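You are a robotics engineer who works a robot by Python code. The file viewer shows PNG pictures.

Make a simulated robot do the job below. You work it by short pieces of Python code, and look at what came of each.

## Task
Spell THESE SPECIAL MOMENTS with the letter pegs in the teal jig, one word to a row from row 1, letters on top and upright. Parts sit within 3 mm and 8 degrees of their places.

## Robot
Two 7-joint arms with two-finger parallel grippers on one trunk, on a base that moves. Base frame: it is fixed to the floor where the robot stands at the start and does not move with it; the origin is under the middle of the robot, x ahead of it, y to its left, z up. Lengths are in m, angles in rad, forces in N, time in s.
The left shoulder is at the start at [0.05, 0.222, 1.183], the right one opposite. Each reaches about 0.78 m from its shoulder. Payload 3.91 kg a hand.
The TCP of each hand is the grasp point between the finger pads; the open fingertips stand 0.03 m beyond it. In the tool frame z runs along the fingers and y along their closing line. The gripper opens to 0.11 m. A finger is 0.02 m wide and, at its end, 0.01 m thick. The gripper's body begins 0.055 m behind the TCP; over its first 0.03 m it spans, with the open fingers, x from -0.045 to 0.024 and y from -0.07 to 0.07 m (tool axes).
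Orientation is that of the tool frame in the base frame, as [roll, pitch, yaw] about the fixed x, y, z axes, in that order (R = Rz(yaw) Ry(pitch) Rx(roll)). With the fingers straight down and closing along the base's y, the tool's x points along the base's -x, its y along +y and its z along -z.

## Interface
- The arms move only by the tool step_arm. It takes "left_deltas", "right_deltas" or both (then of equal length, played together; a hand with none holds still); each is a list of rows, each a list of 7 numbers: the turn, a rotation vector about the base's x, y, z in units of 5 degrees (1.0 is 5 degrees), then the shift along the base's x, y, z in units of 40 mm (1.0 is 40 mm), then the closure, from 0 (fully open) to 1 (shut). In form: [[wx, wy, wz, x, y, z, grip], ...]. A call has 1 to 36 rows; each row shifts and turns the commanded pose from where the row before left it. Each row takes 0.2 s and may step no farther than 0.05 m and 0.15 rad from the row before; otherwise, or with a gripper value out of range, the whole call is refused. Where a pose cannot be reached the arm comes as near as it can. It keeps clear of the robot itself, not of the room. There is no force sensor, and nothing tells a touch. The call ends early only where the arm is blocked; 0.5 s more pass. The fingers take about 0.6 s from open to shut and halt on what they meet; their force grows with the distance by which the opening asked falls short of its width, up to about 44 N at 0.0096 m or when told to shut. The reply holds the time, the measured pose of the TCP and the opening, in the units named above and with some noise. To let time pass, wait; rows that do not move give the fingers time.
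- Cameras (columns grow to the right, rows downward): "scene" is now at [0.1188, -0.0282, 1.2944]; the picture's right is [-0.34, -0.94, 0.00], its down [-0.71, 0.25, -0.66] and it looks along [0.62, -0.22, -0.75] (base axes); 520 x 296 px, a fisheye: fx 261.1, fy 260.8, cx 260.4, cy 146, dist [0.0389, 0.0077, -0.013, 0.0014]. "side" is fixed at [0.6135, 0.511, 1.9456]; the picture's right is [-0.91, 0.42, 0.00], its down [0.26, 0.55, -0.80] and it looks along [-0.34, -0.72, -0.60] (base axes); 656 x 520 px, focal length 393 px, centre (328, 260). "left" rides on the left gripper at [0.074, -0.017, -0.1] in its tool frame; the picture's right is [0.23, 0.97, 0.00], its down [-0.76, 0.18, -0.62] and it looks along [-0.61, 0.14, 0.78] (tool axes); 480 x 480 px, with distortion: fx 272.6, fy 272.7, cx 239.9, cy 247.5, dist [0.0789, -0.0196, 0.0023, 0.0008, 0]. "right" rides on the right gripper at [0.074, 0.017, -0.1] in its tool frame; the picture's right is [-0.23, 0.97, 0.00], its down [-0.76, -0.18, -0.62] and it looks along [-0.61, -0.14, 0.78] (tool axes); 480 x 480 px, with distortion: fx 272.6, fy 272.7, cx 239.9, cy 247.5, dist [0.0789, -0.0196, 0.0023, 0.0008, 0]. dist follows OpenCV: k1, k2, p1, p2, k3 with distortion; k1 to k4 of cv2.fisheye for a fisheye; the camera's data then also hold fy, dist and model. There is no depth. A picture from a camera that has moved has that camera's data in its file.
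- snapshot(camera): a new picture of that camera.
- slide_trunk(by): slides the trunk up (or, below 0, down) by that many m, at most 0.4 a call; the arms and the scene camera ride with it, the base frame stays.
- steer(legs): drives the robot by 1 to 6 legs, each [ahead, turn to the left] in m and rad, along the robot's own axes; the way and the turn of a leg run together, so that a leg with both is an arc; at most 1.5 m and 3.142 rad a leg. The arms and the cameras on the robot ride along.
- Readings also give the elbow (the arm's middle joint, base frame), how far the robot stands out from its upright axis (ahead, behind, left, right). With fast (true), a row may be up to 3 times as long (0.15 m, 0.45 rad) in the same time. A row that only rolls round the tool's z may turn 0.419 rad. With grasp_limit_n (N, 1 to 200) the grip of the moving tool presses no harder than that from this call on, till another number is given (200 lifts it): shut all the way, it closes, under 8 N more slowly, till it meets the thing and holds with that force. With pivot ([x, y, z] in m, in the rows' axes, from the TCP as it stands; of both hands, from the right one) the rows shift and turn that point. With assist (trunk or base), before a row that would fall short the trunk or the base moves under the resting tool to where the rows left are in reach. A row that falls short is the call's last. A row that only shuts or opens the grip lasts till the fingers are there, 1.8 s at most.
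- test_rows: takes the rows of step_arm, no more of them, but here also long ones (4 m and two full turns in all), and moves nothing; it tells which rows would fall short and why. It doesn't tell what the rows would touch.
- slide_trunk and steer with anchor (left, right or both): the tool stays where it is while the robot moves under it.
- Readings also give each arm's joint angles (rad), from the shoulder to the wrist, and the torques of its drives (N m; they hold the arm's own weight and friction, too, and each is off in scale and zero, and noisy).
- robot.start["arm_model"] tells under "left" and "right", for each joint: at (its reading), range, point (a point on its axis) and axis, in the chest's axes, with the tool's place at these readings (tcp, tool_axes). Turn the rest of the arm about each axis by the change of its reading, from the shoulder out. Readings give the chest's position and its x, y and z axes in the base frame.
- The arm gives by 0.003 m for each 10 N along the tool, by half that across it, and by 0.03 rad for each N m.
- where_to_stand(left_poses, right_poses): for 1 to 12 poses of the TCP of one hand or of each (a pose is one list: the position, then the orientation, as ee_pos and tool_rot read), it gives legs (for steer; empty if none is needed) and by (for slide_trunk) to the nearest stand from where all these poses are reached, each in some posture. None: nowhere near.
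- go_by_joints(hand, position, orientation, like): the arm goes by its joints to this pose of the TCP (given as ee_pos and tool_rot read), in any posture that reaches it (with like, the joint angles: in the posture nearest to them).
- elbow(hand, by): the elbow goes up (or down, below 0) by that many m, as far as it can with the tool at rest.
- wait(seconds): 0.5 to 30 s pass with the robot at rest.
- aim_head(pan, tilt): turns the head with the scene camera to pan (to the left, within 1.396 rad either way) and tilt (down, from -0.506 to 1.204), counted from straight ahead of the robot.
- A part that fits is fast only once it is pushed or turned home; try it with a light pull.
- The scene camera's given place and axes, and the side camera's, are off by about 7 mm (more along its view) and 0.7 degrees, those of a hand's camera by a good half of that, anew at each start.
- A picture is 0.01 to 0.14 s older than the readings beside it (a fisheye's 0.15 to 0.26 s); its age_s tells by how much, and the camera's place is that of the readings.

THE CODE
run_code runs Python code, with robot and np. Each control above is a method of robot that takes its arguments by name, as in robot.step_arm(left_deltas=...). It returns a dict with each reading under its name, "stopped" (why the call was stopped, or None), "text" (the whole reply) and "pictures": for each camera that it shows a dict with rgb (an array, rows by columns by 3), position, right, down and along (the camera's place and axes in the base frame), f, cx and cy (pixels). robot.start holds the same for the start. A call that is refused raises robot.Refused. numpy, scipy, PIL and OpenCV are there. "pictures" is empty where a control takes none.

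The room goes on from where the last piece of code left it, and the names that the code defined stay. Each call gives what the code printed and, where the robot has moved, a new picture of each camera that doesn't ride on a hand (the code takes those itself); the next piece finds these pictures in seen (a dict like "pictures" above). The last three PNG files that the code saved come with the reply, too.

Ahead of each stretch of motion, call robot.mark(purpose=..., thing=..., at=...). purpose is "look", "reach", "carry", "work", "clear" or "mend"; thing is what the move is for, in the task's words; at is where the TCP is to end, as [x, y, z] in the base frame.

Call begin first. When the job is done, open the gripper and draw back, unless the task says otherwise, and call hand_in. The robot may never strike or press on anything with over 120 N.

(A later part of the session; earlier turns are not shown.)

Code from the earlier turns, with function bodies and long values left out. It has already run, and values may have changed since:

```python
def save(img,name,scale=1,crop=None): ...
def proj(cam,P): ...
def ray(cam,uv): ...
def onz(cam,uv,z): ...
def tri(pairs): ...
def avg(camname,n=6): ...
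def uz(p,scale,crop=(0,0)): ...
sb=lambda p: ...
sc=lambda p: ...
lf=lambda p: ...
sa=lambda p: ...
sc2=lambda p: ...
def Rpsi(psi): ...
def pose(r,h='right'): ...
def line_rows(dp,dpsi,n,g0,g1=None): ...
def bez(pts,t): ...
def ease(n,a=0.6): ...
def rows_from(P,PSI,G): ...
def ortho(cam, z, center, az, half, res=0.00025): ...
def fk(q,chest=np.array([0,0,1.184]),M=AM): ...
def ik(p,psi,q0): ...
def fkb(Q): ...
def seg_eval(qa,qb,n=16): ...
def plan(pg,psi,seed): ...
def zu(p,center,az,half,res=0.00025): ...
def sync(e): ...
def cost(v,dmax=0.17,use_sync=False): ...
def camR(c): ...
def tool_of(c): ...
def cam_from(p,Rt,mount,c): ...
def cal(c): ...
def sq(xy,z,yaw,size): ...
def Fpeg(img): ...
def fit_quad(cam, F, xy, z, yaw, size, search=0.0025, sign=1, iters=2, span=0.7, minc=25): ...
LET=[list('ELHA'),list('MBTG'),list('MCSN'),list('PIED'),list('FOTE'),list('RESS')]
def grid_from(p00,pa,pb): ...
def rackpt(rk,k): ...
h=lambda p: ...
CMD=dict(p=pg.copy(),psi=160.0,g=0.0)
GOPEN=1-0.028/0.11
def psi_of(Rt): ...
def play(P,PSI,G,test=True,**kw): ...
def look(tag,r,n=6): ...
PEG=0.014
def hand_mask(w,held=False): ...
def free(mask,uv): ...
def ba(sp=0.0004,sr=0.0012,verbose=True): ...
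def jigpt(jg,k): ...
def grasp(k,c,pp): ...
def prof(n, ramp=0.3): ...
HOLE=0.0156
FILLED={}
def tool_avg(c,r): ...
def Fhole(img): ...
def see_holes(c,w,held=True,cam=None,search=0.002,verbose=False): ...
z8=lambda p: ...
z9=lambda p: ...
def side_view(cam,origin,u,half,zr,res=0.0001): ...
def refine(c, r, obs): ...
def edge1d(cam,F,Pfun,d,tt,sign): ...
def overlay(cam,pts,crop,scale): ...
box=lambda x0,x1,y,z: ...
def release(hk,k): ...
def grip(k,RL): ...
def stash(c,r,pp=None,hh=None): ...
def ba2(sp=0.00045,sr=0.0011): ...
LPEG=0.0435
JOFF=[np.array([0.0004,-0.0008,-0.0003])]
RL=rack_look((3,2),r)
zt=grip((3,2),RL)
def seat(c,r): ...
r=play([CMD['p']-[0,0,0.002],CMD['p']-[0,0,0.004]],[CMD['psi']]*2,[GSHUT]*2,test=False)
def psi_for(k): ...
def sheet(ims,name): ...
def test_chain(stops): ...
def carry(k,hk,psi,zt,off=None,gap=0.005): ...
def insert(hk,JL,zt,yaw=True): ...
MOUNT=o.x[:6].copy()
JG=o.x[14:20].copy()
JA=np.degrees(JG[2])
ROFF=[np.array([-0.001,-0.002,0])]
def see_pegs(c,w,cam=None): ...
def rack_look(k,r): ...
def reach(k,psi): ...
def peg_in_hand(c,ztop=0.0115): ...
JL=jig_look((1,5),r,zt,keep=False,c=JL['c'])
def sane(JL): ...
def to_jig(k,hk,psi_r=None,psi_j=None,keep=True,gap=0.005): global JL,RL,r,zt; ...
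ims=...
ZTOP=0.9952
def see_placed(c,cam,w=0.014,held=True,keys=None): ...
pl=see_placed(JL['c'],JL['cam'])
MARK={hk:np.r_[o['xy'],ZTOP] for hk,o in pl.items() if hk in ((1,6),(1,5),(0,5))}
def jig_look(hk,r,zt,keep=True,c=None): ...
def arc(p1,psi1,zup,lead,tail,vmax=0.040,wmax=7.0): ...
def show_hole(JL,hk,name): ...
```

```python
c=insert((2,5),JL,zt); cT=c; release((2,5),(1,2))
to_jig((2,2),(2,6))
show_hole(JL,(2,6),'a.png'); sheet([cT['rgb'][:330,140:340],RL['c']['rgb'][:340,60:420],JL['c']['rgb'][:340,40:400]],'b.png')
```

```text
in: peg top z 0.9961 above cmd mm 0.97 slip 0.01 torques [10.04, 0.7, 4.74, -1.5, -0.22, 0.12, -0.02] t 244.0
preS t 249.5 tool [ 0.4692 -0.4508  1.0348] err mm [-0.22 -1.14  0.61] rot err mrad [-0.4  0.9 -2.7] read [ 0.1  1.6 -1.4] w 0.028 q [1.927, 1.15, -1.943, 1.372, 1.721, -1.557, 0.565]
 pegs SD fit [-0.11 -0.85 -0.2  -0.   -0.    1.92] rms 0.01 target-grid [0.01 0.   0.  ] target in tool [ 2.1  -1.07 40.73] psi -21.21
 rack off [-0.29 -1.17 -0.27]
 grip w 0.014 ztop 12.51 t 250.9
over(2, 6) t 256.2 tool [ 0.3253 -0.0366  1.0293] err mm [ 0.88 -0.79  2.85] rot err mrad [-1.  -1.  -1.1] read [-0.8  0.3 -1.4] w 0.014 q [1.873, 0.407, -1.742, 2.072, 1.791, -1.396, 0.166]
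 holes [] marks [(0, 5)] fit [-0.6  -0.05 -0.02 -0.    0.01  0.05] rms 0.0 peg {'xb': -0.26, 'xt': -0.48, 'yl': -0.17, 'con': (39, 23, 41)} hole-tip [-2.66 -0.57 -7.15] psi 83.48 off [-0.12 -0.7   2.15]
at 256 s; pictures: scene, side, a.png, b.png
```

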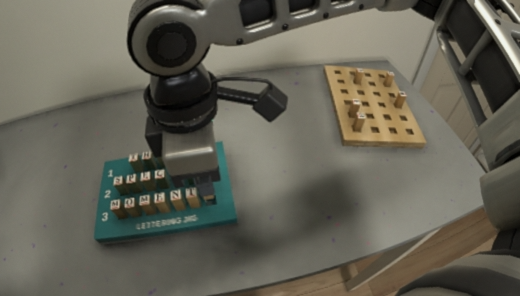

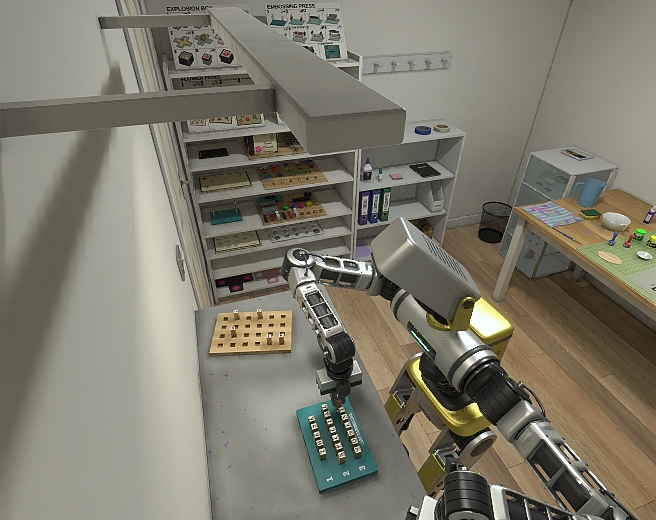

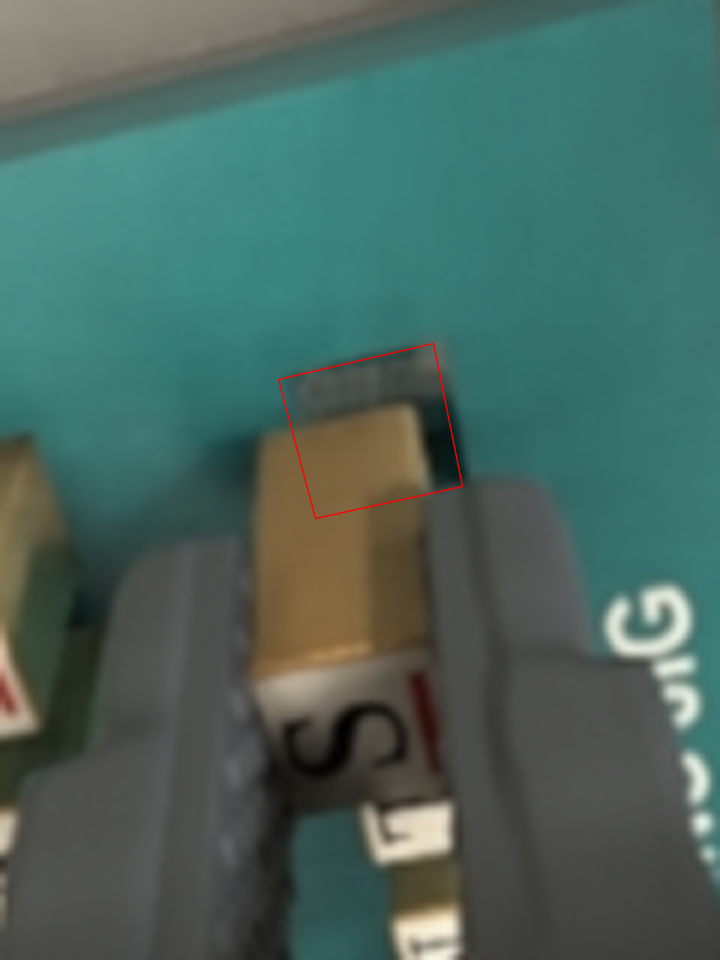

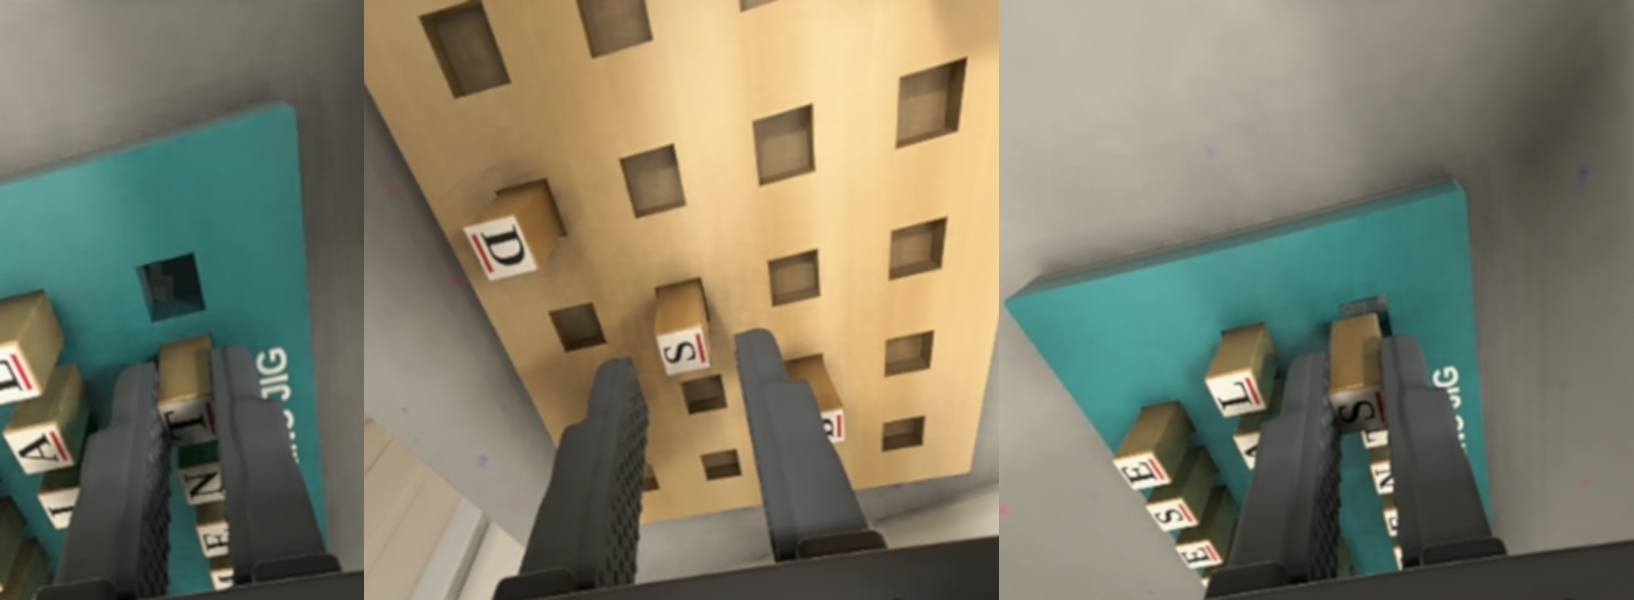

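```python
cL=avg('right',10); cam=dict(JL['cam']); cam['rgb']=cL['rgb']; F=Fhole(cL['rgb']); hp=jigpt(JG,(2,6))
a=JG[2]; U3=np.array([np.cos(a),np.sin(a),0]); V3=np.array([-np.sin(a),np.cos(a),0]); dd=np.arange(-0.002,0.002,0.00005)
near=edge1d(cam,F,lambda t,x:hp-V3*(HOLE/2+x)+U3*t,dd,np.linspace(-0.005,0.005,11),1)
right=edge1d(cam,F,lambda t,x:hp-U3*(HOLE/2+x)+V3*t,dd,np.linspace(-0.006,0.002,11),1)
left=edge1d(cam,F,lambda t,x:hp+U3*(HOLE/2+x)+V3*t,dd,np.linspace(-0.0065,-0.004,6),1)
print(near,right,left)
du=(left[0]-right[0])/2; dv=-(near[0]-(left[0]+right[0])/2)
corr=U3*du+V3*dv; print(corr*1000,(JL['d']+corr)*1000)
save(overlay(cam,[(sq(hp+corr,JG[5],JA,HOLE),(255,0,0))],np.array([215,150,285,220]),12),'a.png')
```

```text
(np.float64(5.243787832021253e-05), np.float64(37.28480831881634)) (np.float64(0.0008615176598993062), np.float64(28.76233263006773)) (np.float64(-0.0006582122774280443), np.float64(25.223691924366182))
[-0.7497  0.1333  0.    ] [-3.4082 -0.4416 -7.1514]
at 256 s; pictures: a.png
```

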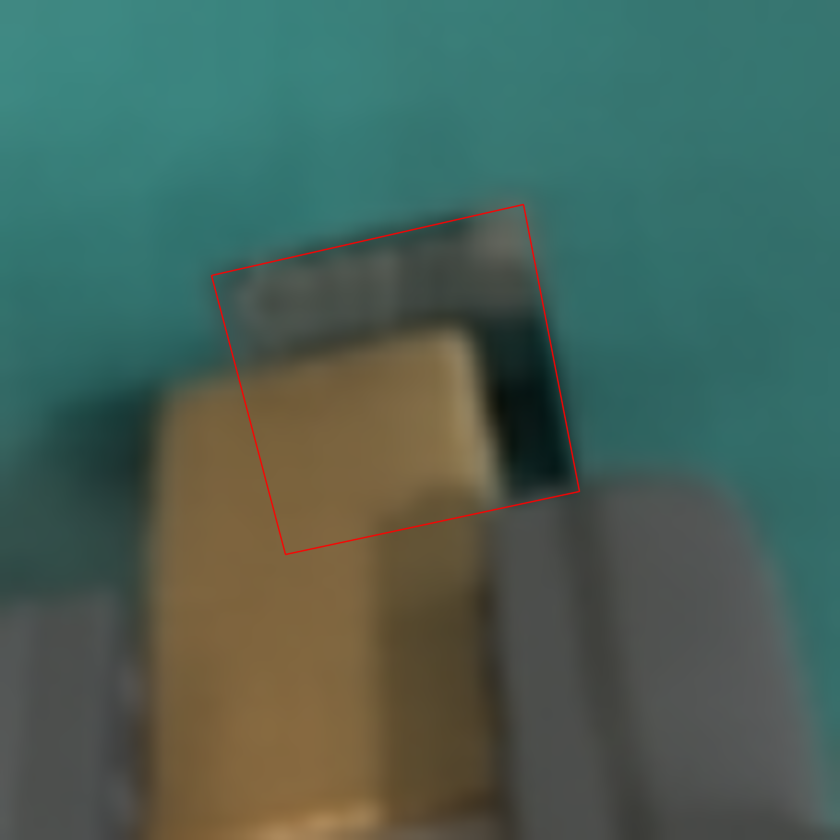

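```python
JL['d']=JL['d']+corr
c=insert((2,6),JL,zt); cS=c
release((2,6),(2,2))
goal=np.array([0.368,0.02,1.15]); p0=CMD['p'].copy()
robot.mark(purpose='clear',thing='draw back from the jig',at=goal.tolist())
w=prof(9,0.4); hz=np.r_[0,0,0,prof(6,0.5)]
P=[np.r_[p0[:2]+(goal-p0)[:2]*hz[i],p0[2]+(goal[2]-p0[2])*w[i]] for i in range(9)]
r=play(P,[CMD['psi']]*9,[GOPEN]*4+[0.55,0.35,0.15,0,0])
cF=look('final',r,10)
camF=cam_from(*tool_avg(cF,r),MOUNT,cF)
save(ortho(camF,ZTOP,JG[:2],JA,(0.11,0.075),0.0002),'a.png'); save(cF['rgb'],'b.png',2); save(cS['rgb'],'c.png',4,(150,100,340,300))
pl=see_placed(cF,camF,0.11,False); off=np.mean([o['xy']-jigpt(JG,hk)[:2] for hk,o in pl.items()],0); print(len(pl),off*1000)
for hk,o in pl.items(): print(hk,LET[FILLED[hk][0]][FILLED[hk][1]],((o['xy']-jigpt(JG,hk)[:2]-off)*1000).round(2),round(o['yaw']-JA,1),(o['size']*1000).round(1))
```

```text
in: peg top z 0.9951 above cmd mm 2.52 slip 0.02 torques [8.02, 0.3, 3.59, -1.4, -0.15, 0.34, -0.06] t 257.4
final t 260.5 tool [0.3671 0.0196 1.1499] err mm [-0.89 -0.38 -0.13] rot err mrad [ 0.9 -0.2 -3.4] read [-0.6 -0.8  0. ] w 0.1098 q [2.028, 0.206, -1.569, 1.642, 2.025, -1.632, -0.009]
19 [-0.4104  0.174 ]
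(0, 1) T [0.04 0.35] -0.0 [15.1 14.7]
(0, 2) H [-0.44  0.3 ] -0.3 [14.9 14.7]
(0, 3) E [0.4  0.29] 0.2 [14.8 14.5]
(0, 4) S [ 0.18 -0.56] 1.0 [14.7 14.5]
(0, 5) E [ 0.26 -0.07] 0.6 [14.8 14.3]
(1, 0) S [ 0.35 -0.71] -0.1 [15.  14.4]
(1, 1) P [-0.12  0.3 ] 0.3 [14.9 14.8]
(1, 2) E [ 0.23 -0.13] -0.2 [15.  14.5]
(1, 3) C [-0.38  0.27] -0.0 [14.8 14.6]
(1, 4) I [-0.21 -0.37] 0.2 [14.7 14.5]
(1, 5) A [-0.59  0.27] 1.0 [14.6 14.5]
(1, 6) L [-0.58  0.6 ] 0.2 [14.7 14.2]
(2, 0) M [ 0.33 -0.49] 0.3 [14.7 14.4]
(2, 1) O [-0.44 -0.13] -0.2 [14.9 14.7]
(2, 2) M [ 0.3  -0.35] -0.4 [14.6 14.5]
(2, 3) E [0.41 0.33] 0.1 [14.8 14.5]
(2, 4) N [ 0.36 -0.5 ] -0.1 [14.7 14.5]
(2, 5) T [0.43 0.41] -0.4 [14.7 14.4]
(2, 6) S [-0.54  0.18] 0.5 [14.5 14.3]
at 260 s; pictures: scene, side, a.png, b.png, c.png
```

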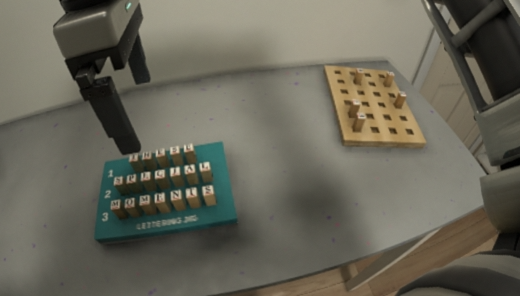

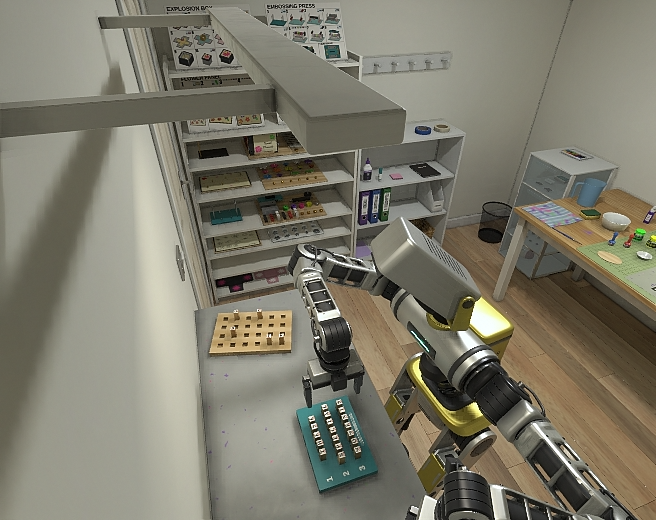

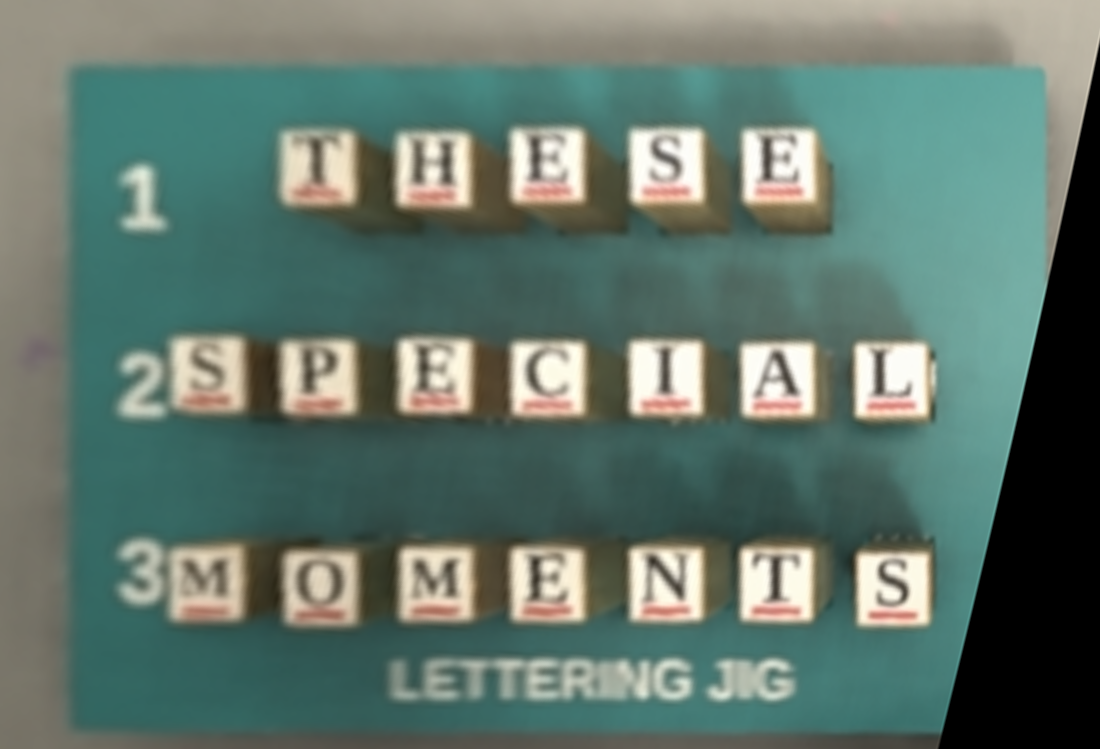

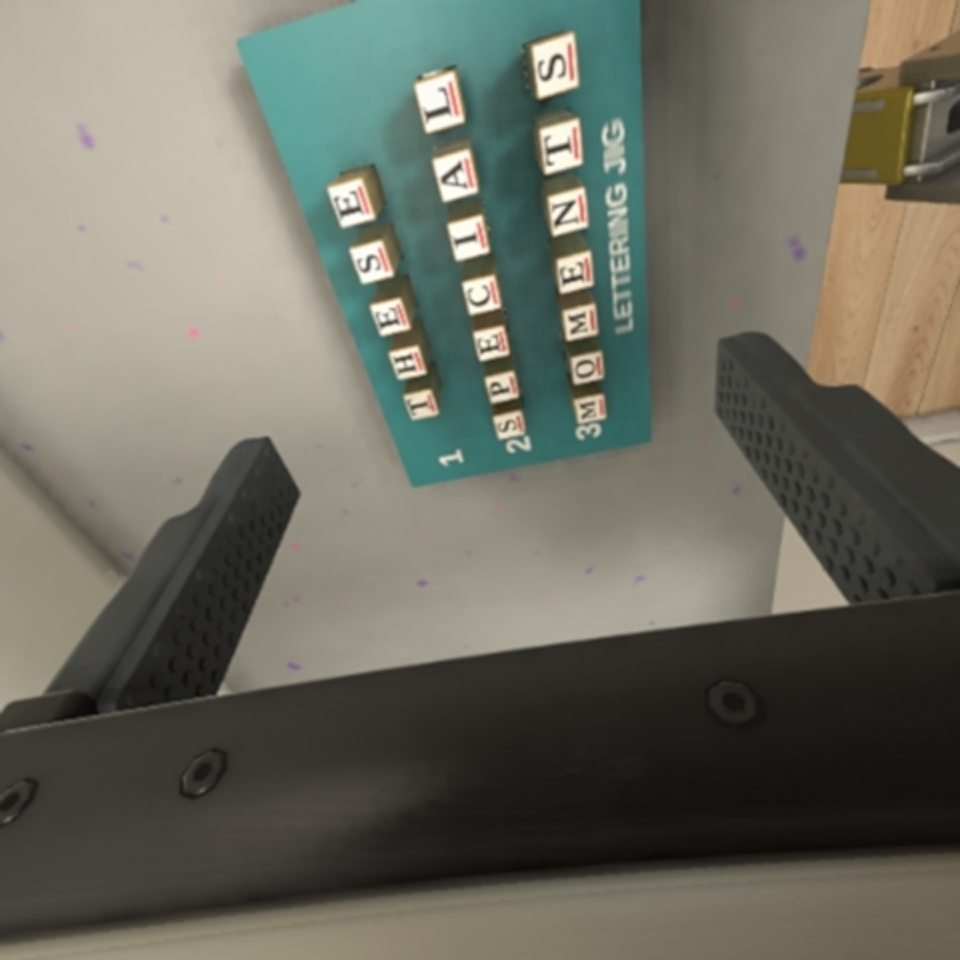

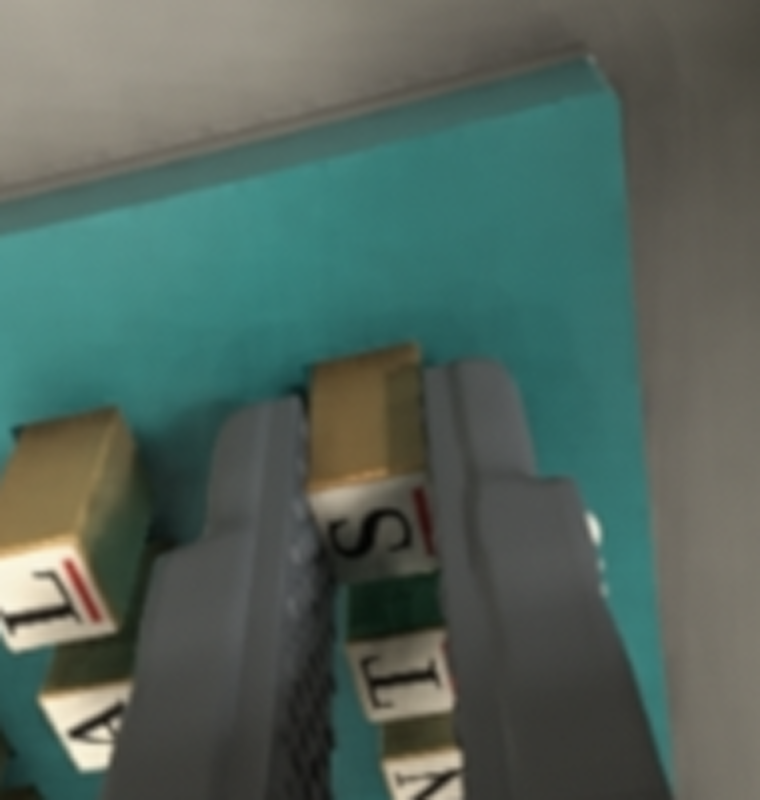

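Request:
hand_in()

```text
Handed in.
```

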